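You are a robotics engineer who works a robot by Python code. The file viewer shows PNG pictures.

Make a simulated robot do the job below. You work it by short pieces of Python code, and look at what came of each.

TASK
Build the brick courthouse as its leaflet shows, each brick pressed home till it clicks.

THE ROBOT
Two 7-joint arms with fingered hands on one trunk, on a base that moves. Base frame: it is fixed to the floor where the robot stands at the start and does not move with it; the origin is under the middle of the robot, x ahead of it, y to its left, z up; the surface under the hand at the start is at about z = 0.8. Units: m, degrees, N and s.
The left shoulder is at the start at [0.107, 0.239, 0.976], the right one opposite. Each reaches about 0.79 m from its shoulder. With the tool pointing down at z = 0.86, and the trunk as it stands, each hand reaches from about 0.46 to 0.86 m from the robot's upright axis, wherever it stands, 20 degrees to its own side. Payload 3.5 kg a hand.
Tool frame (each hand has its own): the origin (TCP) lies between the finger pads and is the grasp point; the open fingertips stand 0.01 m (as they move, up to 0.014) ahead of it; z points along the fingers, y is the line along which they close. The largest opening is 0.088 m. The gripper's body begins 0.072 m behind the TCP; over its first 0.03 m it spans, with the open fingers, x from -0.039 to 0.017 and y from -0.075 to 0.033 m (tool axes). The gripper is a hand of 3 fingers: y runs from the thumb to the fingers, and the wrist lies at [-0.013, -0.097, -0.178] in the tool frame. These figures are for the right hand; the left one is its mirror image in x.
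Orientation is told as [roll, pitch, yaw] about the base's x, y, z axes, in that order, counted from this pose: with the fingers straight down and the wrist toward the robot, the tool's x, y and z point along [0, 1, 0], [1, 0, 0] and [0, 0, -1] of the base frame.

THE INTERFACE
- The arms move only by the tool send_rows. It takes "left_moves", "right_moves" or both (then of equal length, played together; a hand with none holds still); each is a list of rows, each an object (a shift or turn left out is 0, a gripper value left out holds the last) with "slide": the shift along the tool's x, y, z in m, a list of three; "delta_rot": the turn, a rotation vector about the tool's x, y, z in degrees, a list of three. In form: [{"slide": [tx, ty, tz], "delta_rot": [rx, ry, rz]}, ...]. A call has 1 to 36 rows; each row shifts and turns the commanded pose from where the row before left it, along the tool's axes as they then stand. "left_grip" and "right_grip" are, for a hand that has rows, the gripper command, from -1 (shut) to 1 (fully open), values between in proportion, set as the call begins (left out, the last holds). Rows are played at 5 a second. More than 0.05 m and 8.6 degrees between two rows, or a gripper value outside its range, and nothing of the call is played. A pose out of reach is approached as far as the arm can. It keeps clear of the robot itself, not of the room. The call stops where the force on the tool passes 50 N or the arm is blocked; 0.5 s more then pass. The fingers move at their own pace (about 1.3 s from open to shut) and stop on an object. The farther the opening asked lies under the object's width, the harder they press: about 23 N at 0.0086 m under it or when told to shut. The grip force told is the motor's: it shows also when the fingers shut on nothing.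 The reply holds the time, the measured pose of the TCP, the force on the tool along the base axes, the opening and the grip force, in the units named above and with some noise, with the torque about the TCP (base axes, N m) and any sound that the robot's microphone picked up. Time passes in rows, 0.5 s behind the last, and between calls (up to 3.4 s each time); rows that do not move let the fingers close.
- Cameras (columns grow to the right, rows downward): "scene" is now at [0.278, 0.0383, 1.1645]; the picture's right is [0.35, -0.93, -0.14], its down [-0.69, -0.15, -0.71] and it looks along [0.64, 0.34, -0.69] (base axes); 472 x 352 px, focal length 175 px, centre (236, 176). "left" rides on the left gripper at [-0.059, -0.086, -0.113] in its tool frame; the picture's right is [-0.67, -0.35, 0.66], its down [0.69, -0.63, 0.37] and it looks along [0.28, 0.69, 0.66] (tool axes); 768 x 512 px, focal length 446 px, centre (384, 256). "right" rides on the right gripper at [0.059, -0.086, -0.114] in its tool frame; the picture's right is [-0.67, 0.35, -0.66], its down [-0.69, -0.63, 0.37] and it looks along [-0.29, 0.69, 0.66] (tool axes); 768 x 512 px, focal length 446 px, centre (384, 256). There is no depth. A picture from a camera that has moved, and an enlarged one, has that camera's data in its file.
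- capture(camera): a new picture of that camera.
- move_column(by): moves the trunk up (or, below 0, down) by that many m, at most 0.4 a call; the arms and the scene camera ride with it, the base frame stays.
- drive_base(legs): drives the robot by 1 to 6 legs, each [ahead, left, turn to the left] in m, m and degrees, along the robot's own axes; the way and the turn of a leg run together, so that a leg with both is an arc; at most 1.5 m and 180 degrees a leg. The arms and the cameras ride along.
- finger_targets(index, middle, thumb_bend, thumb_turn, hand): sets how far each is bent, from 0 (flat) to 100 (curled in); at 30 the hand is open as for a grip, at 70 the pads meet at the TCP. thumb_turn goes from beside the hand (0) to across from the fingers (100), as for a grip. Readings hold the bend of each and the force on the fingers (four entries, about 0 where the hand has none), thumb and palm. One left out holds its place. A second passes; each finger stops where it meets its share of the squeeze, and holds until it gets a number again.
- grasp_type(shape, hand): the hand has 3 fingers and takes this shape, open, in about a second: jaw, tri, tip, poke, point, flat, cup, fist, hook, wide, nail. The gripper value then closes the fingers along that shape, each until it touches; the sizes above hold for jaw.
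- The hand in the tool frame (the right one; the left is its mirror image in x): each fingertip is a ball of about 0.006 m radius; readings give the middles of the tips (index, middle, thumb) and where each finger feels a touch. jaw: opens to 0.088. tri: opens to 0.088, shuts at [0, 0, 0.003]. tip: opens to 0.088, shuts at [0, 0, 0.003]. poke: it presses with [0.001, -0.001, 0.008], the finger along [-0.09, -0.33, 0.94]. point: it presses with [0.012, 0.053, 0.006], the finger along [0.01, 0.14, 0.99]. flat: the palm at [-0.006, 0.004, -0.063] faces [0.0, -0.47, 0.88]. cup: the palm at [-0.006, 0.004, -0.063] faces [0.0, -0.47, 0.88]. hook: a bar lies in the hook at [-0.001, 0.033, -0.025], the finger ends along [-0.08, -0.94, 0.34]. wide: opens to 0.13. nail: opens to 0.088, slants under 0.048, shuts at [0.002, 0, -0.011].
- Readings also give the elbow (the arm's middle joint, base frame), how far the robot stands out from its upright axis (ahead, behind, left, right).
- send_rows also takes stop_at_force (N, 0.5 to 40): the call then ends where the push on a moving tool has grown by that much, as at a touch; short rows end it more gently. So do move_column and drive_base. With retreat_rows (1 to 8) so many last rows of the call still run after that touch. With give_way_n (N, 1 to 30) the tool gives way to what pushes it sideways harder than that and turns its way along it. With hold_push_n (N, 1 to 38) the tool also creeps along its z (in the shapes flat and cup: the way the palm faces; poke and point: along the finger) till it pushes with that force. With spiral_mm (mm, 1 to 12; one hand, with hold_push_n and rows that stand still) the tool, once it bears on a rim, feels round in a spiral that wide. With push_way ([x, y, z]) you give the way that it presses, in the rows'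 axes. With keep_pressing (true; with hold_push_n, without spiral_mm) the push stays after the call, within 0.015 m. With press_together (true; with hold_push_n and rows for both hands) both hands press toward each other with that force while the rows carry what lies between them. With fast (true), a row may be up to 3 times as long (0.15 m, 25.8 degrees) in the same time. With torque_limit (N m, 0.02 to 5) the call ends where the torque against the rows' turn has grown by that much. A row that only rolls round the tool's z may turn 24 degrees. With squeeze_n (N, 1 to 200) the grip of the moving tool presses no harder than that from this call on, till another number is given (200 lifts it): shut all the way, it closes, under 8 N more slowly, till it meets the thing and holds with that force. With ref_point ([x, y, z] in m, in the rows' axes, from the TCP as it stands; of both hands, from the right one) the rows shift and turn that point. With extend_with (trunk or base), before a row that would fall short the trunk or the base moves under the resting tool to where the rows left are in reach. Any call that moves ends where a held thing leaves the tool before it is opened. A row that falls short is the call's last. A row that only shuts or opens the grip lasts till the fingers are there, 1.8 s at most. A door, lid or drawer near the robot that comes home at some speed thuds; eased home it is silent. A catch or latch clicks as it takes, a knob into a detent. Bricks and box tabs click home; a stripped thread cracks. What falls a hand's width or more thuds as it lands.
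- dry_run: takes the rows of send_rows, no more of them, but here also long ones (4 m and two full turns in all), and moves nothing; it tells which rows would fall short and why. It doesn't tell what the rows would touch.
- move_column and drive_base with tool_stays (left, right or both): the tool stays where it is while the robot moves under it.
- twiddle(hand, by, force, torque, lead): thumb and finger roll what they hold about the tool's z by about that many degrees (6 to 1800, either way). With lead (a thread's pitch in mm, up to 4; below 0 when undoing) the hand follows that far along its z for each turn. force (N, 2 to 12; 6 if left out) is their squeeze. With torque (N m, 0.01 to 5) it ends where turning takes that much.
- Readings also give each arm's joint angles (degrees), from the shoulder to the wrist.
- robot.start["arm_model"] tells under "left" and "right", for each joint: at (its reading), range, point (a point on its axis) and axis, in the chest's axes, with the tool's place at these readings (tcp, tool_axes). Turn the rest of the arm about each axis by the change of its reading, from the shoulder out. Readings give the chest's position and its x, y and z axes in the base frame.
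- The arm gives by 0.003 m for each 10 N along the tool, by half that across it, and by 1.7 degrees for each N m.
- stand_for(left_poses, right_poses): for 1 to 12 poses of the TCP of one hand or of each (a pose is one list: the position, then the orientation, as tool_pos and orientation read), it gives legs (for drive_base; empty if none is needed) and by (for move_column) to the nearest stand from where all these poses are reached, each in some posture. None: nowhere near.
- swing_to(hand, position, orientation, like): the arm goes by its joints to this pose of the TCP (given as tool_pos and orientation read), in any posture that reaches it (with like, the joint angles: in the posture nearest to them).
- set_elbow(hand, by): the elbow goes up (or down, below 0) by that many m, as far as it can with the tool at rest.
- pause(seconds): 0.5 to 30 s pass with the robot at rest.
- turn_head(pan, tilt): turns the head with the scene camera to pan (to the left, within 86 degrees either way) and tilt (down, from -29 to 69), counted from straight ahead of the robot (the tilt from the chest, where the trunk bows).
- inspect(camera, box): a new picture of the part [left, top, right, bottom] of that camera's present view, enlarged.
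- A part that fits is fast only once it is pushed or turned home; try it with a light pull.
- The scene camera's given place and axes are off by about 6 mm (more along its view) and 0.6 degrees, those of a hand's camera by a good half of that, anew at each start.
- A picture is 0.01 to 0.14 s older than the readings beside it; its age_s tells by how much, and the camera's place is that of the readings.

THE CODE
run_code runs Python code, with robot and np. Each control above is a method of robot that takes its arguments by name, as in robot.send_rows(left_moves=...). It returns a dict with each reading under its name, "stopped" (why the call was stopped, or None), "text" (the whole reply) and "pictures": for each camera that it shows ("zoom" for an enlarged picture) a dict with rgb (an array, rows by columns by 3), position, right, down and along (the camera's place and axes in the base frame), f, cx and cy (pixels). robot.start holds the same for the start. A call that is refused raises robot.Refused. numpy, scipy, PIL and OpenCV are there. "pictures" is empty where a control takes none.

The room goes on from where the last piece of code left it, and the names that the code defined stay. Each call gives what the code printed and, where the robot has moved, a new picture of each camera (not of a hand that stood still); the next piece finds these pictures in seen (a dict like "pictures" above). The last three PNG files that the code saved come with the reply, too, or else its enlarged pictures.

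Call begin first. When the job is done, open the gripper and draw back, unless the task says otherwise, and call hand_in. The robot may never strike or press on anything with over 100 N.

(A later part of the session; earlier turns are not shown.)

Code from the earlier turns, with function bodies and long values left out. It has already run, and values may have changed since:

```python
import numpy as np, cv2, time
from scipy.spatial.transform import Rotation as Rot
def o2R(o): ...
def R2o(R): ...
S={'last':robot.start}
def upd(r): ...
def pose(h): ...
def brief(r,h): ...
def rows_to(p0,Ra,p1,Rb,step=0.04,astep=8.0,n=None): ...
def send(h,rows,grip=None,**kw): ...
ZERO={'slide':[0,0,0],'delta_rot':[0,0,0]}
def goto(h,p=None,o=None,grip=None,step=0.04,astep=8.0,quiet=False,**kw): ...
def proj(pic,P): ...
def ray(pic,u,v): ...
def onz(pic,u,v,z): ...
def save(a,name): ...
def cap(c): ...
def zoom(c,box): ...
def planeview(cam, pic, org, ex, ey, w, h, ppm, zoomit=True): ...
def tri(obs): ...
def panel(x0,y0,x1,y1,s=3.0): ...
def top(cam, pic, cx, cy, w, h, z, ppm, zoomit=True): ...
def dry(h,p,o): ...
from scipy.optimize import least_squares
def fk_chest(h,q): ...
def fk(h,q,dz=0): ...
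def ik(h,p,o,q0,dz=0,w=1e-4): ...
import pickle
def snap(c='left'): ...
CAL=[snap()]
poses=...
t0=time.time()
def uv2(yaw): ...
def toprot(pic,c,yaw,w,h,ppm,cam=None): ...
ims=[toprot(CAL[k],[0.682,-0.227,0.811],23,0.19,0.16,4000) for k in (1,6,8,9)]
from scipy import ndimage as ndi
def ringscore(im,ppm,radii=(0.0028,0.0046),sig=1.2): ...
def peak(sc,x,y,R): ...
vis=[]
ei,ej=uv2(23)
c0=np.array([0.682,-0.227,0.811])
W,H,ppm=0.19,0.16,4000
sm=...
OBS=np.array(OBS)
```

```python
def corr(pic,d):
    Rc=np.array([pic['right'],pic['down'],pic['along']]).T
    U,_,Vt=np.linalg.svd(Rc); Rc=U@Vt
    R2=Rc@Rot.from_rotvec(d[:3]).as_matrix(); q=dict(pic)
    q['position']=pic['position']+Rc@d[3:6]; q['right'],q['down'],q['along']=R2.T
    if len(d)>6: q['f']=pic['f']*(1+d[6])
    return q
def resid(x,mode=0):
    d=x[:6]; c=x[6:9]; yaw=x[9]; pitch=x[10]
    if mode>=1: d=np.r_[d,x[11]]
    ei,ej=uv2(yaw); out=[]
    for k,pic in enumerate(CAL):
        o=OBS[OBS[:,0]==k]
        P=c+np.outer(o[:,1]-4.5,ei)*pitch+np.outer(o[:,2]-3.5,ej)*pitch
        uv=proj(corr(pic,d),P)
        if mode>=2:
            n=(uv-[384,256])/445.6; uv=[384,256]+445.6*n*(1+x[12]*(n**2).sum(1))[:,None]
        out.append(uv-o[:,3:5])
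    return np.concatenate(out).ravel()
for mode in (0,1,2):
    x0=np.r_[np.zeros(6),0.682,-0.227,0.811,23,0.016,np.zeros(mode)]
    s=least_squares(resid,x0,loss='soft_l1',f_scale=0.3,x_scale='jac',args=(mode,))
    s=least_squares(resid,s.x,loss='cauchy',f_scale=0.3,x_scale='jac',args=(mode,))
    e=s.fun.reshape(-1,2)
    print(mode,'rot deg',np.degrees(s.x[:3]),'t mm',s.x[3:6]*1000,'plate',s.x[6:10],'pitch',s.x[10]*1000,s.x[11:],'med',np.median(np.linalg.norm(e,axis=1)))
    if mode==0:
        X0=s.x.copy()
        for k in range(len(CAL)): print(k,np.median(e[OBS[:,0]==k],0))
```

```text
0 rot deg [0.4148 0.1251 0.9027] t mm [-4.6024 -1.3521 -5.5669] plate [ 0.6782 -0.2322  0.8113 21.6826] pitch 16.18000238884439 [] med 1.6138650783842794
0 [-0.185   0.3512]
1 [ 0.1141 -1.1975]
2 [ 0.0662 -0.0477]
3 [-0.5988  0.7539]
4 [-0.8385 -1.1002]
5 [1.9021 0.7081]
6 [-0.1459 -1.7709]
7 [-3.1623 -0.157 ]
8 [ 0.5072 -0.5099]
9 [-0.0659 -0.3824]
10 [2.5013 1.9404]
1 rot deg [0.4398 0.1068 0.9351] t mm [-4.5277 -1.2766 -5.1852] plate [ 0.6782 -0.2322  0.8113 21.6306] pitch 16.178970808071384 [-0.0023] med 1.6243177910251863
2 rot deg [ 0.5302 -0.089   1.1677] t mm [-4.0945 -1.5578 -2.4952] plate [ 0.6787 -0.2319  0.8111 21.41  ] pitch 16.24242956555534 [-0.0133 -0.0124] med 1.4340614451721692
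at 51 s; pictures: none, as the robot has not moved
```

```python
PV=[]
for k,pic in enumerate(CAL):
    o=OBS[OBS[:,0]==k]
    L=np.c_[(o[:,1]-4.5)*0.016,(o[:,2]-3.5)*0.016,np.zeros(len(o))]
    ei,ej=uv2(23); Rb=np.array([ei,ej,[0,0,1]]).T
    def f(x): return (proj(pic,x[:3]+L@(Rot.from_rotvec(x[3:6]).as_matrix()@Rb).T)-o[:,3:5]).ravel()
    s=least_squares(f,np.r_[0.682,-0.227,0.811,0,0,0],loss='soft_l1',f_scale=0.2,x_scale='jac')
    s=least_squares(f,s.x,loss='cauchy',f_scale=0.2,x_scale='jac')
    PV.append(s.x)
    print(k,s.x[:3],np.degrees(s.x[3:]).round(2),'med',np.median(np.linalg.norm(s.fun.reshape(-1,2),axis=1)).round(2),pic['ori'])
    Rt=o2R(pic['ori']); print('     cam in tool',Rt.T@(pic['position']-pic['tcp']),Rt.T@pic['along'],Rt.T@pic['right'])
```

```text
0 [ 0.6788 -0.2335  0.806 ] [-0.27  0.12 -0.37] med 0.08 [0.0, -0.2, 10.1]
     cam in tool [-0.0613 -0.0854 -0.1143] [0.286  0.6949 0.6598] [-0.6676 -0.3494  0.6573]
1 [ 0.678  -0.2326  0.8063] [-0.25  0.01 -0.31] med 0.09 [-0.1, 0.1, 23.8]
     cam in tool [-0.0586 -0.0859 -0.1149] [0.286  0.6926 0.6622] [-0.6695 -0.3499  0.6552]
2 [ 0.6787 -0.2323  0.8065] [-0.21 -0.12 -0.35] med 0.09 [0.1, 0.0, 30.1]
     cam in tool [-0.0596 -0.086  -0.1148] [0.285  0.6948 0.6603] [-0.6704 -0.3479  0.6553]
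3 [ 0.6776 -0.233   0.8048] [-0.32 -0.02 -0.26] med 0.11 [-0.2, 14.9, 10.3]
     cam in tool [-0.0596 -0.0845 -0.1145] [0.2851 0.6955 0.6596] [-0.6683 -0.3489  0.6569]
4 [ 0.6777 -0.2314  0.8078] [-0.23 -0.01 -0.29] med 0.1 [15.2, 0.3, -10.3]
     cam in tool [-0.0581 -0.0864 -0.1163] [0.2852 0.6943 0.6608] [-0.6701 -0.3485  0.6554]
5 [ 0.6793 -0.2328  0.8065] [-0.4   0.02 -0.42] med 0.16 [-0.2, -0.3, -29.8]
     cam in tool [-0.0573 -0.0835 -0.115 ] [0.2823 0.697  0.6591] [-0.6698 -0.3487  0.6555]
6 [ 0.678  -0.2308  0.8071] [ 0.09 -0.02 -0.23] med 0.16 [0.3, 0.1, -66.4]
     cam in tool [-0.0586 -0.0861 -0.1152] [0.2876 0.6935 0.6606] [-0.6698 -0.3474  0.6563]
7 [ 0.6758 -0.2316  0.8062] [ 0.1   0.13 -0.21] med 0.13 [-8.1, 0.7, -76.0]
     cam in tool [-0.0583 -0.085  -0.1145] [0.2854 0.6934 0.6617] [-0.6709 -0.3484  0.6546]
8 [ 0.6767 -0.2319  0.8047] [ 0.9  -2.79 -0.22] med 0.63 [-9.9, 15.2, -45.2]
     cam in tool [-0.0593 -0.0852 -0.1146] [0.2864 0.696  0.6585] [-0.6713 -0.3447  0.6562]
9 [ 0.6767 -0.2346  0.8056] [ 1.26 -2.01 -0.34] med 0.59 [-20.2, 9.6, 0.0]
     cam in tool [-0.0606 -0.0871 -0.1134] [0.286  0.6923 0.6626] [-0.67   -0.35    0.6548]
10 [ 0.6811 -0.2319  0.8069] [-0.23 -0.11 -0.4 ] med 0.11 [-0.2, -11.6, 15.2]
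     cam in tool [-0.0589 -0.0823 -0.1154] [0.2834 0.6943 0.6616] [-0.6704 -0.3497  0.6543]
at 51 s; pictures: none, as the robot has not moved
```

```python
Rm0=np.array([[-0.6698,-0.3487,0.6555],[0,0,0],[0.2853,0.6943,0.6607]]); Rm0[1]=np.cross(Rm0[2],Rm0[0]); U,_,Vt=np.linalg.svd(Rm0.T); Rm0=U@Vt
tm0=np.array([-0.059,-0.086,-0.114])
def camfrom(pic,d,useaxes=False):
    Rt=o2R(pic['ori'])
    if useaxes: Rt=np.array([pic['right'],pic['down'],pic['along']]).T@Rm0.T
    q=dict(pic); R2=Rt@Rm0@Rot.from_rotvec(d[:3]).as_matrix()
    q['position']=pic['tcp']+Rt@(tm0+d[3:6]); q['right'],q['down'],q['along']=R2.T
    return q
good=[0,1,2,3,4,5,6,7,10]
def resid(x,ua,fixp):
    c=x[6:9]; yaw=x[9]; pitch=0.016 if fixp else x[10]
    ei,ej=uv2(yaw); out=[]
    for k in good:
        o=OBS[OBS[:,0]==k]
        P=c+np.outer(o[:,1]-4.5,ei)*pitch+np.outer(o[:,2]-3.5,ej)*pitch
        out.append(proj(camfrom(CAL[k],x[:6],ua),P)-o[:,3:5])
    return np.concatenate(out).ravel()
kk=np.concatenate([OBS[OBS[:,0]==k][:,0] for k in good])
for ua in (0,1):
  for fixp in (0,1):
    x0=np.r_[np.zeros(6),0.678,-0.232,0.806,22.7,0.016]
    s=least_squares(resid,x0,loss='soft_l1',f_scale=0.5,x_scale='jac',args=(ua,fixp))
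    e=s.fun.reshape(-1,2)
    print(ua,fixp,'rot deg',np.degrees(s.x[:3]),'t mm',s.x[3:6]*1000,'plate',s.x[6:10],'pitch',s.x[10]*1000,'med',np.median(np.linalg.norm(e,axis=1)))
    print([np.median(e[kk==k],0).round(2).tolist() for k in good])
```

```text
0 0 rot deg [1.1105 1.2678 1.4999] t mm [ 5.828  -1.6774 -9.2828] plate [ 0.6767 -0.2308  0.8081 20.546 ] pitch 16.40225113213207 med 1.6683343976173615
[[1.76, -0.65], [-0.15, 2.45], [0.61, 0.45], [-1.08, -0.25], [0.63, 0.56], [-0.7, -0.42], [3.16, -0.1], [-0.29, 0.71], [-0.92, -1.61]]
0 1 rot deg [0.5223 1.0751 1.4525] t mm [ 4.3059  2.0736 -6.8503] plate [ 0.6771 -0.2306  0.81   20.9706] pitch 16.0 med 1.8925532727739807
[[1.78, -0.31], [-0.34, 2.41], [1.39, -0.04], [-1.49, -0.13], [0.93, 1.2], [-0.68, -0.45], [2.72, -0.2], [-0.51, 0.49], [-1.01, -1.81]]
1 0 rot deg [1.2838 1.292  1.6577] t mm [ 6.21   -1.8952 -9.2875] plate [ 0.6767 -0.2308  0.8084 20.3117] pitch 16.401838321146542 med 1.6933075814893916
[[2.48, -0.94], [-0.18, 1.98], [0.68, 0.42], [-0.87, -0.19], [0.52, 0.38], [-0.79, 0.15], [3.42, -0.47], [-0.27, 0.75], [-1.15, -1.8]]
1 1 rot deg [0.7771 1.1132 1.6293] t mm [ 4.8718  1.6997 -6.6703] plate [ 0.6771 -0.2306  0.8101 20.6404] pitch 16.0 med 1.9528493124008262
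[[2.6, -0.4], [-0.27, 2.07], [1.48, -0.09], [-1.26, -0.0], [0.88, 0.92], [-0.76, 0.14], [3.05, -0.67], [-0.44, 0.53], [-1.11, -1.95]]
at 51 s; pictures: none, as the robot has not moved
```

```python
def platefit(pic,c,yaw,R=9,show=False):
    ppm=4000;W,H=0.19,0.16
    im=toprot(pic,c,yaw,W,H,ppm); s=ringscore(im,ppm); ei,ej=uv2(yaw)
    sm=ndi.maximum_filter(s,5); best=None
    for dx in range(-28,29,2):
        for dy in range(-28,29,2):
            xs=(380+dx+64*(np.arange(10)-4.5)).astype(int); ys=(320+dy+64*(np.arange(8)-3.5)).astype(int)
            v=sm[np.ix_(ys,xs)].sum()
            if best is None or v>best[0]: best=(v,dx,dy)
    _,dx,dy=best; L=[];UV=[]
    for i in range(10):
        for j in range(8):
            pk=peak(s,380+dx+64*(i-4.5),320+dy-64*(j-3.5),R)
            if pk and pk[2]>0.4:
                P=c-ei*W/2+ej*H/2+ei*(pk[0]+.5)/ppm-ej*(pk[1]+.5)/ppm
                L.append([(i-4.5)*.016,(j-3.5)*.016,0]);UV.append(proj(pic,P)[0])
    L=np.array(L);UV=np.array(UV);Rb=np.array([ei,ej,[0,0,1]]).T
    def f(x): return (proj(pic,x[:3]+L@(Rot.from_rotvec(x[3:6]).as_matrix()@Rb).T)-UV).ravel()
    s=least_squares(f,np.r_[c,0,0,0],loss='soft_l1',f_scale=0.2,x_scale='jac')
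    s=least_squares(f,s.x,loss='cauchy',f_scale=0.2,x_scale='jac')
    return s.x[:3],Rot.from_rotvec(s.x[3:6]).as_matrix()@Rb,np.degrees(s.x[3:]),np.median(np.linalg.norm(s.fun.reshape(-1,2),axis=1))
r=goto('left',[0.66,-0.215,0.875],[0,0,22.7])
cP=np.array([0.678,-0.232,0.8064])
LOG=[]
def rec(tag):
    p=snap(); c,Rp,a,m=platefit(p,cP,22.7)
    camtrue=cP+np.array([*uv2(22.7),[0,0,1]]).T@(Rp.T@(p['position']-c))
    LOG.append((p['tcp'],p['position'],camtrue))
    print(tag,'tcp',((p['tcp']-LOG[0][0])*1000).round(1),'camrep',((p['position']-LOG[0][1])*1000).round(1),'vis',((camtrue-LOG[0][2])*1000).round(2),p['ori'],a.round(2),round(m,2))
rec('start')
for sl in [[0,0,0],[0,0,0],[0,0,-0.01],[0,0,0.01],[0.001,0,0],[0.001,0,0],[-0.002,0,0],[0,0.002,0],[0,-0.002,0],[0.02,0,0],[-0.02,0,0]]:
    r=send('left',[{'slide':sl,'delta_rot':[0,0,0]}]); rec(str(sl))
```

```text
left t 51.5 pos [0.6608, -0.2139, 0.8769] ori [0.1, -0.2, 22.7] F [-0.9, 0.2, 0.0] M [0.0, -0.01, -0.02] open 0.0876 gf 0.0 stopped None
start tcp [0. 0. 0.] camrep [0. 0. 0.] vis [0. 0. 0.] [0.1, -0.2, 22.6] [-0.15  0.03  0.05] 0.09
[0, 0, 0] tcp [-0.2  0.2  0.2] camrep [-0.2  0.2  0.1] vis [-0.32  0.23  0.08] [0.1, -0.2, 22.6] [-0.15  0.03  0.04] 0.09
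[0, 0, 0] tcp [-0.2  0.2  0.2] camrep [-0.3  0.2  0.2] vis [-0.36  0.23  0.1 ] [0.1, -0.2, 22.6] [-0.15  0.03  0.04] 0.1
[0, 0, -0.01] tcp [ 2.4 -1.2  8.4] camrep [-0.2  0.5  9.1] vis [0.24 0.48 9.99] [0.1, -0.2, 22.6] [-0.16  0.01 -0.04] 0.08
[0, 0, 0.01] tcp [ 0.2 -1.3 -1. ] camrep [0.2 0.1 0.7] vis [ 0.21  0.35 -0.29] [0.1, -0.2, 22.6] [-0.19  0.01 -0.05] 0.08
[0.001, 0, 0] tcp [ 1.5  1.3 -0.5] camrep [0.6 2.2 1. ] vis [-0.55  1.48  0.11] [0.1, -0.2, 22.6] [-0.14 -0.03 -0.09] 0.08
[0.001, 0, 0] tcp [ 1.5  1.3 -0.5] camrep [0.6 2.2 1. ] vis [-0.57  1.49  0.14] [0.1, -0.2, 22.6] [-0.13 -0.04 -0.09] 0.08
[-0.002, 0, 0] tcp [ 1.9 -0.3 -1.1] camrep [ 0.8  0.7 -0.2] vis [ 0.34  0.03 -0.38] [0.1, -0.2, 22.6] [-0.25  0.04  0.03] 0.07
[0, 0.002, 0] tcp [ 3.4 -0.1 -1.4] camrep [1.  2.6 1.4] vis [ 1.66  1.44 -0.03] [0.1, -0.2, 22.6] [-0.23  0.05 -0.01] 0.08
[0, -0.002, 0] tcp [ 1.8 -1.1 -1.3] camrep [-0.4 -1.   0. ] vis [ 0.12  0.09 -0.12] [0.1, -0.2, 22.6] [-0.17 -0.01 -0.05] 0.07
[0.02, 0, 0] tcp [-6.2 17.1 -1.6] camrep [-7.7 17.3  0.8] vis [-7.55 18.34 -0.07] [0.1, -0.2, 22.6] [-0.23 -0.02 -0.04] 0.08
[-0.02, 0, 0] tcp [ 1.8 -1.6 -0.2] camrep [-1.1 -0.1  2.3] vis [ 0.19 -0.27  0.13] [0.1, -0.2, 22.6] [-0.11 -0.   -0.1 ] 0.07
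at 63 s; pictures: scene, left
```

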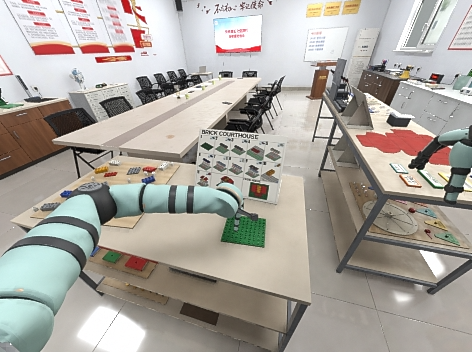

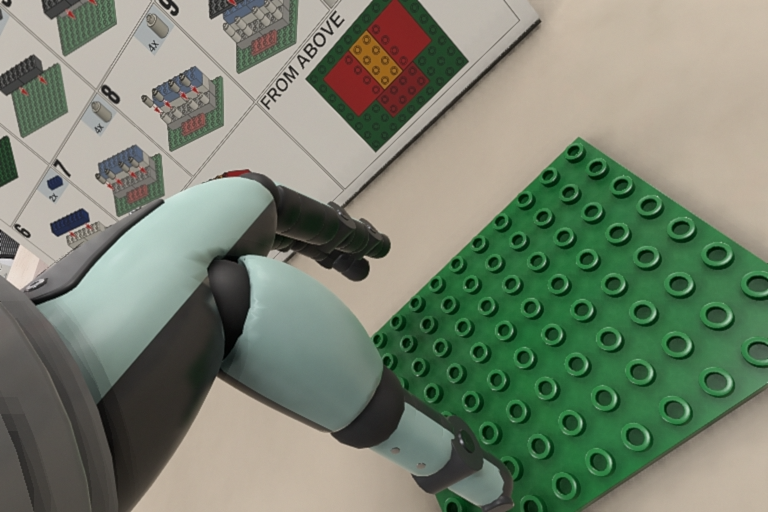

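```python
src4=r'''
CMD={}
STD=('time','left_','right_','trunk travel','robot x','stands out','chest ','head pan')
def extra(r):
    return [l for l in r['text'].split('\n') if not l.startswith(STD)]
def sync(h):
    p,R=pose(h); CMD[h]=[p.copy(),R.copy()]
def send(h,rows,grip=None,**kw):
    a={h+'_moves':rows}
    if grip is not None: a[h+'_grip']=float(grip)
    if h not in CMD: sync(h)
    r=upd(robot.send_rows(**a,**kw))
    p,R=CMD[h]
    for w in rows:
        p=p+R@np.array(w.get('slide',[0,0,0])); R=R@Rot.from_rotvec(np.radians(w.get('delta_rot',[0,0,0]))).as_matrix()
    CMD[h]=[p,R]
    pm,Rm=pose(h); ex_=extra(r)
    if ex_: print('   >>',ex_)
    dang=np.degrees(Rot.from_matrix(Rm.T@R).magnitude())
    if r['stopped'] or 'hold_push_n' in kw or np.linalg.norm(pm-p)>0.007 or dang>2.5:
        if not r['stopped'] and 'hold_push_n' not in kw: print('   !! off by',(pm-p)*1000,dang)
        sync(h); S['resync']=True
    else: S['resync']=False
    return r
def goto(h,p=None,o=None,grip=None,step=0.04,astep=8.0,quiet=False,n=None,**kw):
    if h not in CMD: sync(h)
    p0,Ra=CMD[h]
    p1=p0 if p is None else np.array(p,float)
    Rb=Ra if o is None else (o2R(o) if np.ndim(o)==1 else np.array(o))
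    rows=rows_to(p0,Ra,p1,Rb,step,astep,n)
    while rows:
        r=send(h,rows[:36],grip,**kw); rows=rows[36:]
        if r['stopped']: break
    if not quiet: brief(r,h)
    return r
def rel(h,d,**kw): return goto(h,CMD[h][0]+np.array(d,float),**kw)
'''
open('lib3.py','w').write(src4); exec(src4)
sync('left')
CAL2=[]
def snapraw():
    p=snap(); p['cmd']=CMD['left'][0].copy(); p['cmdR']=CMD['left'][1].copy(); return p
CAL2.append(snapraw())
poses=[([0.66,-0.215,0.875],[0,0,40]),([0.66,-0.21,0.875],[0,14,15]),([0.67,-0.20,0.88],[14,0,-10]),([0.68,-0.19,0.87],[0,0,-35]),([0.70,-0.19,0.87],[0,0,-66]),([0.70,-0.19,0.87],[0,-12,-66]),([0.70,-0.20,0.87],[12,0,-50]),([0.67,-0.20,0.87],[-12,-5,-10]),([0.65,-0.20,0.87],[0,-12,20]),([0.66,-0.215,0.875],[0,0,22.7])]
for p,o in poses:
    r=goto('left',p,o); print(r['left_joint angles']); CAL2.append(snapraw())
```

```text
>> ["left joints allow a turn about the tool's z of: [170.0, -40.0]"]
left t 64.4 pos [0.659, -0.2134, 0.8731] ori [0.0, 0.1, 39.9] F [-0.1, 0.1, 0.8] M [-0.01, 0.01, -0.02] open 0.0876 gf 0.1 stopped None
[78.5, 47.4, -77.6, 100.3, 73.0, -98.9, 128.1]
   >> ["left joints allow a turn about the tool's z of: [100.0, -100.0]"]
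left t 66.1 pos [0.6599, -0.2083, 0.8726] ori [-0.3, 13.9, 14.7] F [0.0, -1.2, 1.0] M [0.01, 0.02, 0.0] open 0.0876 gf 0.1 stopped None
[78.1, 50.6, -73.4, 91.7, 86.2, -81.0, 82.6]
   >> ["left joints allow a turn about the tool's z of: [130.0, -80.0]"]
left t 67.9 pos [0.6694, -0.1988, 0.8789] ori [14.2, 0.1, -10.1] F [-0.5, -0.6, -0.1] M [0.01, -0.02, -0.02] open 0.0876 gf 0.0 stopped None
[74.3, 54.6, -73.3, 101.4, 63.5, -69.5, 61.8]
   >> ["left joints allow a turn about the tool's z of: [70.0, -120.0]"]
left t 69.7 pos [0.6795, -0.1896, 0.8704] ori [-0.2, -0.1, -35.1] F [0.2, 0.5, 0.4] M [0.03, 0.01, 0.03] open 0.0876 gf 0.1 stopped None
[71.5, 55.4, -68.7, 83.5, 104.3, -51.0, -1.5]
   >> ["left joints allow a turn about the tool's z of: [20.0, -190.0]"]
left t 71.4 pos [0.7009, -0.1891, 0.8686] ori [0.1, 0.1, -66.2] F [0.4, -0.6, 0.0] M [0.0, 0.01, -0.02] open 0.0876 gf 0.0 stopped None
[72.9, 41.8, -59.3, 56.1, 131.5, -79.0, -43.6]
   >> ["left joints allow a turn about the tool's z of: [20.0, -40.0]"]
left t 72.8 pos [0.7005, -0.1887, 0.8687] ori [0.1, -11.9, -66.0] F [-0.3, -0.1, 1.0] M [-0.02, 0.01, 0.01] open 0.0876 gf 0.0 stopped None
[68.1, 42.6, -53.9, 54.2, 140.6, -77.5, -53.6]
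   >> ["left joints allow a turn about the tool's z of: [70.0, -170.0]"]
left t 74.5 pos [0.6982, -0.1984, 0.87] ori [12.3, 0.4, -50.0] F [-0.1, 0.1, 1.6] M [0.02, 0.0, -0.02] open 0.0876 gf 0.1 stopped None
[72.3, 52.3, -68.5, 82.0, 101.3, -50.2, -18.4]
   >> ["left joints allow a turn about the tool's z of: [0.0, -140.0]"]
left t 76.5 pos [0.67, -0.1985, 0.8682] ori [-11.9, -4.7, -9.7] F [0.2, -0.1, 0.1] M [-0.01, -0.01, -0.02] open 0.0876 gf 0.0 stopped None
[68.5, 60.4, -70.9, 94.0, 82.4, -39.6, 39.2]
   >> ["left joints allow a turn about the tool's z of: [50.0, -100.0]"]
left t 78.5 pos [0.6493, -0.1987, 0.8699] ori [0.2, -11.6, 19.9] F [1.1, -0.3, 0.1] M [-0.01, 0.03, 0.0] open 0.0876 gf 0.2 stopped None
[62.1, 54.1, -65.9, 111.1, 46.7, -85.3, 105.7]
   >> ["left joints allow a turn about the tool's z of: [150.0, -50.0]"]
left t 79.8 pos [0.6597, -0.2139, 0.8729] ori [0.3, 0.4, 22.6] F [-0.5, -1.0, 1.4] M [0.0, -0.03, 0.02] open 0.0876 gf 0.0 stopped None
[69.1, 49.6, -66.0, 102.6, 66.2, -90.3, 102.7]
at 80 s; pictures: scene
```

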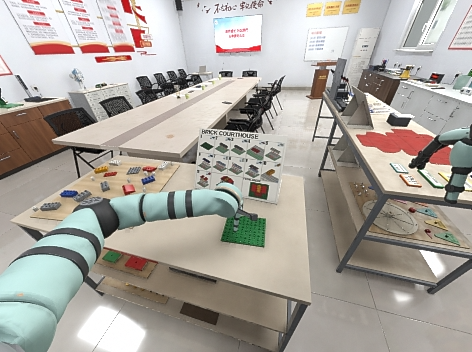

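```python
RP=np.array([*uv2(22.7),[0,0,1]]).T
VW=[]
for p in CAL2:
    c,Rp,a,m=platefit(p,cP,22.7)
    Rc=np.array([p['right'],p['down'],p['along']]).T
    VW.append((Rc.T@(c-p['position']),Rc.T@Rp,m)); print(c,a.round(2),round(m,2),(p['tcp']-p['cmd'])*1000)
def res(x,useR,useP):
    Rm=Rm0@Rot.from_rotvec(x[:3]).as_matrix(); tm=tm0+x[3:6]; Rp=Rot.from_rotvec(x[9:12]).as_matrix()@RP
    out=[]
    for p,(t,R,m) in zip(CAL2,VW):
        if m>0.3: continue
        Rt={0:p['cmdR'],1:o2R(p['ori']),2:np.array([p['right'],p['down'],p['along']]).T@Rm0.T}[useR]
        pos=p['cmd'] if useP==0 else p['tcp']
        out.append(np.r_[(pos+Rt@(tm+Rm@t)-x[6:9])*1000/0.4,np.degrees(Rot.from_matrix(Rt@Rm@R@Rp.T).as_rotvec())/0.08])
    return np.concatenate(out)
SOL={}
for useR in (0,1,2):
  for useP in (0,1):
    s=least_squares(res,np.r_[np.zeros(6),cP,0,0,0],args=(useR,useP),x_scale='jac'); e=s.fun.reshape(-1,6); SOL[useR,useP]=s.x
    print(useR,useP,'rot',np.degrees(s.x[:3]).round(2),'t',(s.x[3:6]*1000).round(2),'plate',s.x[6:9],np.degrees(s.x[9:]).round(2),'rms mm',(e[:,:3].std(0)*0.4).round(2),'deg',(e[:,3:].std(0)*0.08).round(3))
```

```text
[ 0.6781 -0.2319  0.8078] [-0.12 -0.01 -0.12] 0.08 [-1.  -0.1  0.5]
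[ 0.6788 -0.2329  0.8062] [-0.13  0.09  0.04] 0.08 [-0.9  1.5 -1.9]
[ 0.6775 -0.2323  0.8048] [-0.32  0.11  0.01] 0.1 [-0.1  1.8 -2. ]
[ 0.679  -0.2314  0.8061] [-0.2   0.07 -0.06] 0.11 [-0.7  1.2 -1.3]
[ 0.6783 -0.2315  0.8054] [-0.3   0.06 -0.08] 0.19 [-0.3  1.  -0.3]
[ 0.6755 -0.2307  0.8054] [0.06 0.04 0.08] 0.16 [ 0.9  1.  -1.3]
[ 0.6778 -0.2327  0.8056] [-0.06  0.11  0.03] 0.13 [ 0.5  1.3 -1.3]
[ 0.6782 -0.2311  0.8062] [-0.25  0.13  0.  ] 0.17 [-1.3  1.3 -0.4]
[ 0.6774 -0.2335  0.8046] [-0.26  0.08 -0.09] 0.14 [-0.1  1.5 -1.7]
[ 0.6804 -0.2314  0.8058] [-0.13 -0.11 -0.08] 0.09 [-0.7  1.  -0.5]
[ 0.6796 -0.2325  0.8067] [-0.19 -0.06 -0.07] 0.07 [-0.2  1.4 -2.2]
0 0 rot [0.02 0.02 0.2 ] t [ 1.63 -0.54 -7.18] plate [ 0.6775 -0.2319  0.8137] [-0.15 -0.04 -0.12] rms mm [0.16 0.28 0.16] deg [0.119 0.187 0.086]
0 1 rot [0.02 0.02 0.2 ] t [ 0.98 -0.39 -5.5 ] plate [ 0.6773 -0.2312  0.8109] [-0.15 -0.04 -0.11] rms mm [0.45 0.39 0.8 ] deg [0.119 0.187 0.086]
1 0 rot [-0.15 -0.14 -0.11] t [ 1.02 -0.4  -6.69] plate [ 0.6776 -0.2319  0.8132] [-0.12  0.03  0.18] rms mm [0.15 0.2  0.17] deg [0.107 0.067 0.081]
1 1 rot [-0.16 -0.15 -0.11] t [ 0.38 -0.24 -4.98] plate [ 0.6773 -0.2313  0.8104] [-0.12  0.03  0.19] rms mm [0.41 0.37 0.82] deg [0.107 0.068 0.081]
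2 0 rot [-0.06 -0.1   0.03] t [ 1.25 -0.52 -6.55] plate [ 0.6775 -0.2319  0.8131] [-0.1   0.02  0.02] rms mm [0.12 0.22 0.15] deg [0.094 0.068 0.061]
2 1 rot [-0.06 -0.1   0.02] t [ 0.61 -0.37 -4.83] plate [ 0.6773 -0.2312  0.8103] [-0.1   0.02  0.03] rms mm [0.39 0.35 0.81] deg [0.094 0.068 0.061]
at 80 s; pictures: none, as the robot has not moved
```

```python
def toolcam(pic,x):
    q=dict(pic); Rm=Rm0@Rot.from_rotvec(x[:3]).as_matrix(); q['position']=tm0+x[3:6]; q['right'],q['down'],q['along']=Rm.T; return q
def drawballs(z,x,tips,col,im):
    q=toolcam(z,x)
    for t in tips:
        t=np.array(t); d=t-q['position']; D=np.linalg.norm(d); d/=D; a=np.cross(d,[0,0,1]);a/=np.linalg.norm(a);b=np.cross(d,a)
        th=np.linspace(0,2*np.pi,40); uv=proj(q,t+0.006*(np.outer(np.cos(th),a)+np.outer(np.sin(th),b)))
        cv2.polylines(im,[np.round(uv*16).astype(np.int32)],True,col,1,cv2.LINE_AA,4)
r=goto('left',[0.62,-0.12,0.90],[0,0,22.7],grip=-0.2)
r=upd(robot.pause(seconds=1)); print(r['left_fingertips'],r['left_opening'])
z=zoom('left',[300,220,540,440]); print({k:v for k,v in z.items() if k!='rgb'},z['rgb'].shape)
im=z['rgb'].copy()
drawballs(z,np.zeros(6),r['left_fingertips'],(255,0,0),im); drawballs(z,SOL[2,0],r['left_fingertips'],(0,0,255),im); drawballs(z,SOL[2,1],r['left_fingertips'],(255,255,0),im)
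save(im,'a.png')
```

```text
>> ["left joints allow a turn about the tool's z of: [160.0, -60.0]"]
left t 81.4 pos [0.6185, -0.12, 0.8989] ori [0.2, 0.3, 22.7] F [-0.7, 0.1, 0.7] M [-0.01, 0.01, -0.02] open 0.0376 gf 12.1 stopped None
[[-0.0057, 0.0233, 0.0032], [0.0091, 0.0238, 0.0029], [0.0009, -0.0239, 0.0022]] 0.0351
{'position': array([ 0.5628, -0.2071,  1.0143]), 'right': array([-0.0666, -0.7515, -0.6563]), 'down': array([-0.8477,  0.3896, -0.3601]), 'along': array([ 0.5263,  0.5324, -0.6631]), 'f': 1037.0, 'cx': 300.2, 'cy': 83.8, 'age_s': 0.044} (512, 768, 3)
at 82 s; pictures: scene, left, a.png
```

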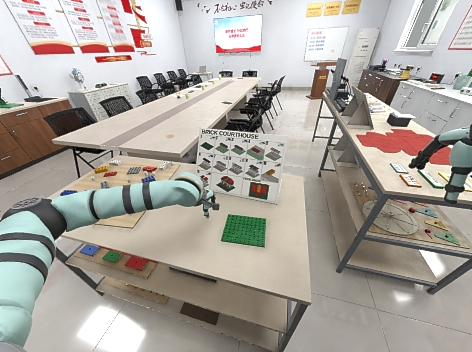

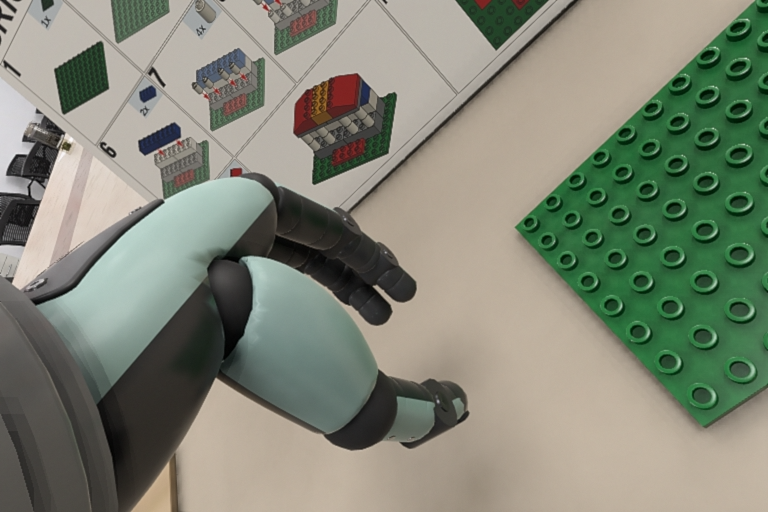

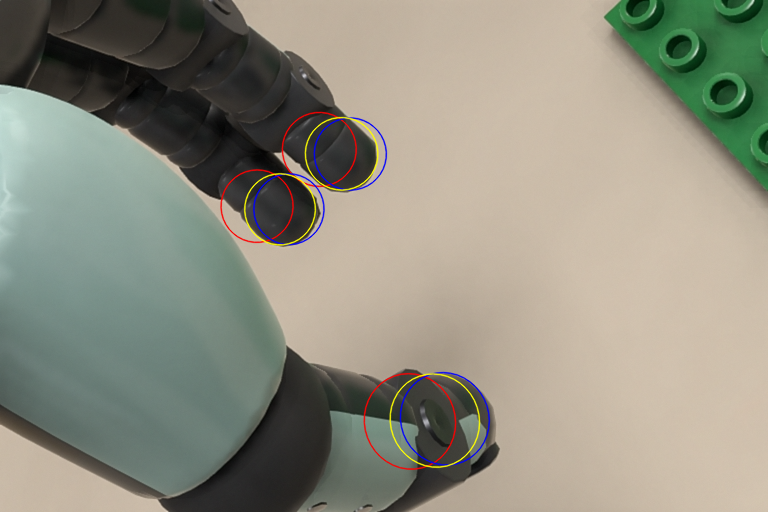

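```python
XM=np.r_[np.radians([-0.06,-0.1,0.03]),0.0008,-0.0004,-0.0051]
r=goto('left',[0.545,-0.10,0.90],[0,25,10],grip=1)
MASKS={}; TIPS={}; ims=[]
for g in [1,0.7,0.45,0.2,-0.05,-0.3,-0.5,-0.65,-0.85]:
    r=upd(robot.send_rows(left_moves=[ZERO,ZERO],left_grip=g)); r=upd(robot.pause(seconds=0.5)); p=cap('left'); a=p['rgb'].astype(int)
    m=((a[...,1]>a[...,0]+2)|(a.max(2)<115)).astype(np.uint8)
    m=cv2.morphologyEx(m,cv2.MORPH_CLOSE,np.ones((7,7),np.uint8))
    lab,n=ndi.label(m); m=ndi.binary_fill_holes(lab==lab[400,100])
    MASKS[r['left_opening']]=m; TIPS[r['left_opening']]=r['left_fingertips']; print(g,r['left_opening'],r['left_fingertips'],r['left_bend'])
    v=p['rgb'].copy(); v[m,0]=255; ims.append(cv2.resize(v,(512,341)))
save(np.vstack([np.hstack(ims[k:k+3]) for k in (0,3,6)]),'a.png')
```

```text
>> ["left joints allow a turn about the tool's z of: [90.0, -110.0]"]
left t 83.8 pos [0.5445, -0.0997, 0.9009] ori [-0.3, 25.0, 9.8] F [-0.5, 0.7, 0.1] M [0.0, 0.05, -0.04] open 0.0829 gf 0.2 stopped None
1 0.0829 [[-0.0049, 0.0497, 0.0016], [0.0088, 0.05, 0.0033], [-0.0003, -0.0504, 0.0008]] [30.0, 30.0, 34.0, 97.0]
0.7 0.0761 [[-0.0058, 0.0434, 0.0038], [0.0082, 0.0437, 0.0031], [-0.0002, -0.0437, 0.0039]] [36.0, 36.0, 35.0, 98.0]
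0.45 0.0626 [[-0.0055, 0.0378, 0.0022], [0.0087, 0.0381, 0.0027], [0.0001, -0.0392, 0.0022]] [41.0, 41.0, 42.0, 99.0]
0.2 0.0524 [[-0.0053, 0.0316, 0.0025], [0.0088, 0.032, 0.003], [0.0003, -0.0324, 0.0024]] [46.0, 46.0, 47.0, 99.0]
-0.05 0.0404 [[-0.0046, 0.0262, 0.0037], [0.0099, 0.0269, 0.0027], [-0.0005, -0.0267, 0.0025]] [52.0, 51.0, 52.0, 100.0]
-0.3 0.0301 [[-0.0045, 0.0207, 0.003], [0.009, 0.0204, 0.003], [-0.0005, -0.0216, 0.0024]] [56.0, 56.0, 56.0, 100.0]
-0.5 0.0227 [[-0.0053, 0.0175, 0.004], [0.0089, 0.0171, 0.0033], [0.0002, -0.0183, 0.0012]] [60.0, 61.0, 60.0, 100.0]
-0.65 0.0154 [[-0.0053, 0.0132, 0.0031], [0.009, 0.0136, 0.0033], [-0.0006, -0.0149, 0.0015]] [63.0, 63.0, 63.0, 100.0]
-0.85 0.0076 [[-0.0045, 0.0085, 0.0024], [0.0094, 0.0097, 0.0028], [0.0003, -0.0095, 0.0028]] [67.0, 67.0, 67.0, 100.0]
at 97 s; pictures: scene, left, a.png
```

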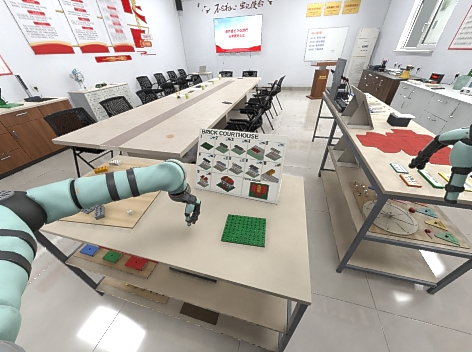

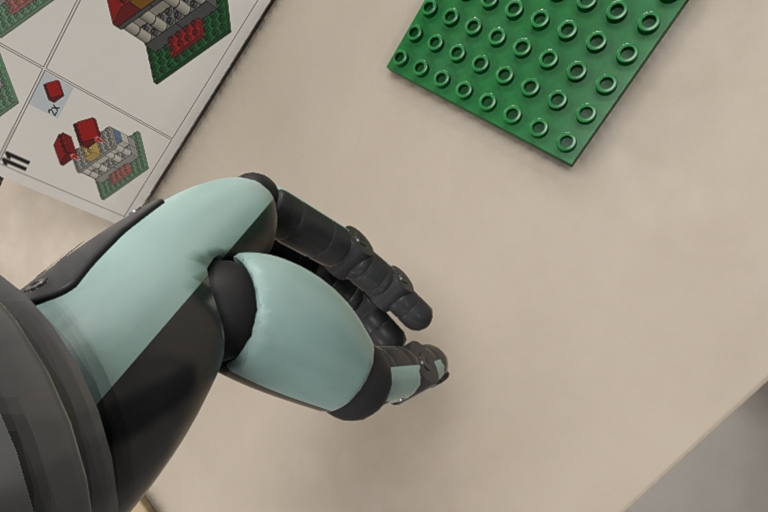

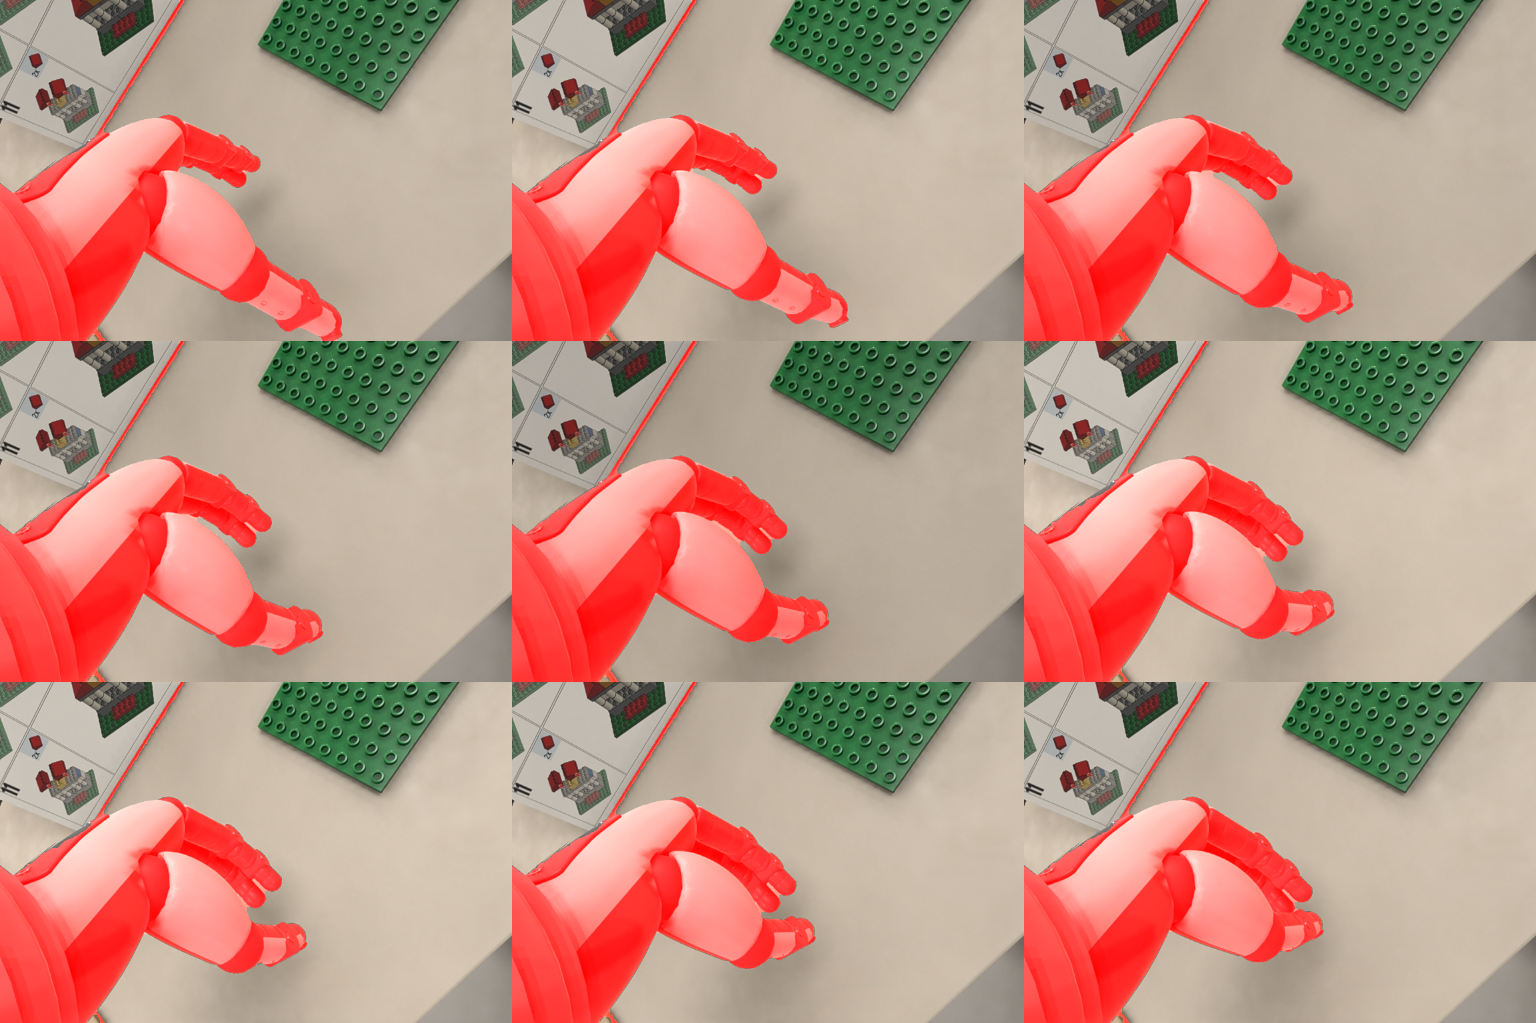

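```python
_ks=sorted(MASKS); MK={}
for k,g in zip(_ks,[-0.85,-0.65,-0.5,-0.3,-0.05,0.2,0.45,0.7,1]):
    m=cv2.morphologyEx(MASKS[k].astype(np.uint8),cv2.MORPH_OPEN,np.ones((11,11),np.uint8)); MK[(g+1)*0.044]=m
pickle.dump((MK,XM,Rm0,tm0),open('mk.pkl','wb'))
src5=r'''
from scipy import ndimage as ndi
DIM=dict(p=0.016,hb=0.0192,hp=0.0064,hs=0.004,ro=0.0047,ri=0.0028,gap=0.0001,lip=0.004,rr=0.0079)
def T4(R=np.eye(3),t=(0,0,0)):
    T=np.eye(4);T[:3,:3]=R;T[:3,3]=t;return T
def Rz(a): return Rot.from_euler('z',a,degrees=True).as_matrix()
def app(T,P): return np.asarray(P)@T[:3,:3].T+T[:3,3]
inv=np.linalg.inv
class Part:
    def __init__(s,kind,nx,ny,name=''):
        s.kind,s.nx,s.ny,s.name=kind,nx,ny,name; D=DIM
        s.h=D['hp'] if kind=='plate' else D['hb']
        a=nx*D['p']/2-D['gap']; b=ny*D['p']/2-D['gap']; h=s.h; s.a,s.b=a,b
        s.studs=np.array([[(i-(nx-1)/2)*D['p'],(j-(ny-1)/2)*D['p']] for i in range(nx) for j in range(ny) if kind!='slope' or i==0])
        s.cyl=[(x,y,D['ro'],h,h+D['hs']) for x,y in s.studs]; s.planes=None; L=[]
        if kind=='round': s.cyl.append((0,0,D['rr'],0,h))
        else:
            prof=[(-a,0),(a,0),(a,h),(-a,h)] if kind!='slope' else [(-a,0),(a,0),(a,D['lip']),(-a+D['p'],h),(-a,h)]
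            pl=[[0,1,0,b],[0,-1,0,b]]
            for k in range(len(prof)):
                (x0,z0),(x1,z1)=prof[k],prof[(k+1)%len(prof)]
                n=np.array([z1-z0,-(x1-x0)]);n/=np.linalg.norm(n); pl.append([n[0],0,n[1],n[0]*x0+n[1]*z0])
                L+=[((x0,y,z0),(x1,y,z1)) for y in(-b,b)]+[((x0,-b,z0),(x0,b,z0))]
            s.planes=np.array(pl)
        P=[];Tn=[];K=[]
        for A,B in L:
            A=np.array(A);B=np.array(B);l=np.linalg.norm(B-A);n=max(2,int(l/0.0012))
            for t in (np.arange(n)+.5)/n: P.append(A+(B-A)*t);Tn.append((B-A)/l);K.append(3 if max(A[2],B[2])<1e-6 else 0)
        def circ(x,y,z,r,n,k):
            for t in np.arange(n)*2*np.pi/n: P.append([x+r*np.cos(t),y+r*np.sin(t),z]);Tn.append([-np.sin(t),np.cos(t),0]);K.append(k)
        for x,y in s.studs:
            circ(x,y,h+D['hs'],D['ro'],16,1);circ(x,y,h+D['hs'],D['ri'],16,2);circ(x,y,h,D['ro'],16,4)
        if kind=='round': circ(0,0,h,D['rr'],48,0);circ(0,0,0,D['rr'],48,3)
        s.P,s.T,s.K=np.array(P),np.array(Tn),np.array(K)
    def samples(s,c):
        if s.kind!='round': return s.P,s.T,s.K
        r=DIM['rr'];d=np.hypot(c[0],c[1]);a=np.arctan2(c[1],c[0]);b=np.arccos(min(1,r/d));zz=np.linspace(0.001,s.h-0.001,16)
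        E=np.array([[r*np.cos(a+q*b),r*np.sin(a+q*b),z] for q in(1,-1) for z in zz])
        return np.r_[s.P,E],np.r_[s.T,np.tile([0,0,1.],(len(E),1))],np.r_[s.K,np.zeros(len(E),int)]
    def hides(s,P,c,grow=0.0):
        e=0.00012-grow; d=c-P; hit=np.zeros(len(P),bool)
        with np.errstate(all='ignore'):
            if s.planes is not None:
                den=d@s.planes[:,:3].T; num=s.planes[:,3]-e-P@s.planes[:,:3].T; t=num/den
                hit|=np.maximum(np.where(den<0,t,-9).max(1),0)<np.minimum(np.where(den>0,t,9).min(1),1)
            C=np.array(s.cyl); ox=P[:,None,0]-C[:,0];oy=P[:,None,1]-C[:,1]
            A=(d[:,0]**2+d[:,1]**2)[:,None];B=ox*d[:,0:1]+oy*d[:,1:2];Cc=ox*ox+oy*oy-(C[:,2]-e)**2
            q=np.sqrt(B*B-A*Cc);t0=(-B-q)/A;t1=(-B+q)/A
            u0=(C[:,3]-P[:,2:3])/d[:,2:3];u1=(C[:,4]-e-P[:,2:3])/d[:,2:3]
            hit|=(np.maximum(np.maximum(t0,np.minimum(u0,u1)),0)<np.minimum(t1,np.maximum(u0,u1))).any(1)
        return hit
def handmask(op,grow=4):
    ks=np.array(sorted(MK)); lo=ks[ks<=op+0.001];hi=ks[ks>=op-0.001]
    m=MK[lo[-1] if len(lo) else ks[0]]|MK[hi[0] if len(hi) else ks[-1]]
    return cv2.dilate(m,np.ones((2*grow+1,2*grow+1),np.uint8))
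def fixpic(p,h='left',op=None,mask=True):
    q=dict(p); Rc=np.array([p['right'],p['down'],p['along']]).T; U,_,Vt=np.linalg.svd(Rc); Rt=U@Vt@Rm0.T
    q['Tt']=T4(Rt,CMD[h][0]); q['position']=CMD[h][0]+Rt@(tm0+XM[3:])
    q['right'],q['down'],q['along']=(Rt@Rm0@Rot.from_rotvec(XM[:3]).as_matrix()).T
    op=S['last'][h+'_opening'] if op is None else op
    k=q['f']/445.6; M=np.float32([[k,0,q['cx']-384*k],[0,k,q['cy']-256*k]])
    H,W=q['rgb'].shape[:2]
    q['mask']=cv2.warpAffine(handmask(op),M,(W,H),flags=cv2.INTER_NEAREST)>0 if mask else np.zeros((H,W),bool)
    return q
def look(box=None,wait=True,**kw):
    if wait: upd(robot.pause(seconds=0.5))
    return fixpic(cap('left') if box is None else zoom('left',box),**kw)
def visible(pic,items,T,occl=(),usemask=True,kinds=None,skip=()):
    # items: [(part,Tlocal)] in model frame T ; occl: [(part,Tworld)]
    c=app(inv(T),pic['position']); Ps=[];Ts=[];Ks=[];Is=[]
    for n,(p,Tl) in enumerate(items):
        if n in skip: continue
        P,Tn,K=p.samples(app(inv(Tl),c)); Ps.append(app(Tl,P));Ts.append(Tn@Tl[:3,:3].T);Ks.append(K);Is.append(np.full(len(K),n))
    P,Tn,K,I=map(np.concatenate,(Ps,Ts,Ks,Is))
    Pw=app(T,P); uv=proj(pic,Pw); H,W=pic['rgb'].shape[:2]
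    ok=(uv[:,0]>4)&(uv[:,0]<W-5)&(uv[:,1]>4)&(uv[:,1]<H-5)&((Pw-pic['position'])@pic['along']>0.02)
    if kinds is not None: ok&=np.isin(K,kinds)
    if usemask and 'mask' in pic: ok[ok]=~pic['mask'][uv[ok,1].astype(int),uv[ok,0].astype(int)]
    for p,Tl in items:
        Ti=inv(Tl); ok[ok]=~p.hides(app(Ti,P[ok]),app(Ti,c))
    for p,Tw in occl:
        Ti=inv(Tw); ok[ok]=~p.hides(app(Ti,Pw[ok]),app(Ti,pic['position']),grow=0.0012)
    return P[ok],Tn[ok],K[ok],I[ok]
def prep(pic):
    if 'g' not in pic: pic['g']=cv2.GaussianBlur(np.sqrt(pic['rgb'].astype(np.float32)+8),(0,0),0.6)
    return pic['g']
def search(pic,Pw,Tw,Rmm):
    g=prep(pic); uv=proj(pic,Pw); t=proj(pic,Pw+Tw*1e-4)-uv; t/=np.linalg.norm(t,axis=1)[:,None]+1e-12; n=np.c_[-t[:,1],t[:,0]]
    ppm=pic['f']/np.median((Pw-pic['position'])@pic['along'])/1000; R=max(1.5,Rmm*ppm)
    s=np.arange(-np.ceil(R)-1,np.ceil(R)+1.01,0.5); pr=0
    for o in(-0.8,0,0.8):
        X=uv[:,None,:]-0.5+n[:,None,:]*s[None,:,None]+t[:,None,:]*o
        pr=pr+cv2.remap(g,X[...,0].astype(np.float32),X[...,1].astype(np.float32),cv2.INTER_LINEAR,borderMode=cv2.BORDER_REPLICATE)/3
    G=np.linalg.norm(pr[:,2:]-pr[:,:-2],axis=2); s=s[1:-1]
    pk=(G[:,1:-1]>=G[:,2:])&(G[:,1:-1]>=G[:,:-2]); sc=np.where(pk,np.sqrt(G[:,1:-1])*np.exp(-0.5*(s[1:-1]/(0.7*R))**2),0)
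    k=sc.argmax(1)+1; r=np.arange(len(k)); g0=G[r,k]; den=G[r,k-1]-2*g0+G[r,k+1]
    off=s[k]+0.25*(G[r,k-1]-G[r,k+1])/np.minimum(den,-1e-6)
    w=np.clip((g0-0.12)/0.5,0,1)*(sc.max(1)>0)
    return uv+n*off[:,None],n,w,off/ppm,ppm
def fit(pics,items,T,occl=(),dof=6,Rs=(2,1.5,1,0.7,0.5,0.5),kinds=(0,1,2),skip=(),prior=None,info=None):
    if isinstance(pics,dict): pics=[pics]
    idx={6:[0,1,2,3,4,5],4:[0,1,2,5],3:[0,1,5],2:[0,1],'t':[0,1,2],'tilt':[0,1,2,3,4]}[dof]; T=T.copy(); T0=T.copy(); vis=None
    for it,Rmm in enumerate(Rs):
        if it%2==0 or vis is None: vis=[visible(p,items,T,occl,kinds=kinds,skip=skip) for p in pics]
        D=[(p,v[0],*search(p,app(T,v[0]),v[1]@T[:3,:3].T,Rmm)) for p,v in zip(pics,vis) if len(v[0])>3]
        ctr=app(T,np.concatenate([d[1] for d in D]).mean(0))
        def mk(x):
            y=np.zeros(6);y[idx]=x;R=Rot.from_rotvec(y[3:]/30).as_matrix(); return T4(R,ctr-R@ctr+y[:3]/1000)@T
        def f(x):
            Tx=mk(x); return np.concatenate([((proj(p,app(Tx,P))-tg)*n).sum(1)/ppm for p,P,tg,n,w,off,ppm in D])
        def fp(x):
            Tx=mk(x); return np.r_[(Tx[:3,3]-T0[:3,3])*1000/prior[0],np.degrees(Rot.from_matrix(Tx[:3,:3]@T0[:3,:3].T).as_rotvec())/prior[1]]
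        w=np.concatenate([d[4] for d in D]); x=np.zeros(len(idx)); E=np.eye(len(idx))*0.01
        J=np.array([(f(e)-f(-e))/0.02 for e in E]).T; r0=f(x); cs=max(0.12,Rmm*0.3)
        if prior is not None: Jp=np.array([(fp(e)-fp(-e))/0.02 for e in E]).T; rp0=fp(x)
        for k in range(8):
            r=r0+J@x; W=w/(1+(r/cs)**2); A=J.T@(J*W[:,None])+1e-2*np.eye(len(idx)); b=-J.T@(W*r0)
            if prior is not None: A=A+Jp.T@Jp; b=b-Jp.T@rp0
            x=np.linalg.solve(A,b)
        T=mk(x); r=f(x)
    q=float((w*(np.abs(r)<0.25)).sum()/len(w))
    if info is not None: info.update(n=len(w),q=round(q,2),med=round(float(np.median(np.abs(r[w>0.3]))),3),r=r,w=w,K=np.concatenate([v[2] for v in vis if len(v[0])>3]),I=np.concatenate([v[3] for v in vis if len(v[0])>3]))
    return T,q
def overlay(pic,groups,scale=1,crop=None,usemask=True):
    im=cv2.resize(pic['rgb'],None,fx=scale,fy=scale,interpolation=cv2.INTER_CUBIC) if scale!=1 else pic['rgb'].copy()
    for items,T,occl,col in groups:
        P=visible(pic,items,T,occl,usemask=usemask)[0]
        for u,v in proj(pic,app(T,P))*scale-0.5: cv2.circle(im,(int(round(u*8)),int(round(v*8))),6,col,-1,cv2.LINE_AA,3)
    if crop is not None:
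        l,t,r,b=[int(c*scale) for c in crop]; im=im[max(t,0):b,max(l,0):r]
    return im
def desc(T):
    e=Rot.from_matrix(T[:3,:3]).as_euler('xyz',degrees=True); return '(%.1f %.1f %.1f)mm rpy(%.2f %.2f %.2f)'%(*(T[:3,3]*1000),*e)
I4=np.eye(4)
'''
open('lib4.py','w').write(src5); exec(src5)
r=goto('left',[0.66,-0.215,0.87],[0,0,22.7],grip=1)
BASE=Part('plate',10,8,'base')
pic=look()
TB=T4(Rz(22.7-90),[0.6775,-0.2319,0.8116-0.0104])
t0=time.time(); inf={}
TB,q=fit(pic,[(BASE,I4)],TB,kinds=(1,2),info=inf); print(desc(TB),q,inf['med'],time.time()-t0)
z=look([480,250,720,410],wait=False)
save(overlay(z,[([(BASE,I4)],TB,(),(255,0,0))],2),'a.png')
z2=look([370,240,610,400],wait=False)
save(overlay(z2,[([(BASE,I4)],TB,(),(255,0,0))],2),'b.png')
```

```text
>> ["left joints allow a turn about the tool's z of: [150.0, -50.0]"]
left t 98.7 pos [0.6585, -0.216, 0.869] ori [0.3, 0.1, 22.7] F [-0.6, -0.5, 0.8] M [0.03, 0.03, -0.01] open 0.0824 gf 0.1 stopped None
(677.2 -231.2 800.0)mm rpy(0.17 -0.26 -67.38) 0.409249871969223 0.295 0.15679287910461426
at 99 s; pictures: scene, left, a.png, b.png
```

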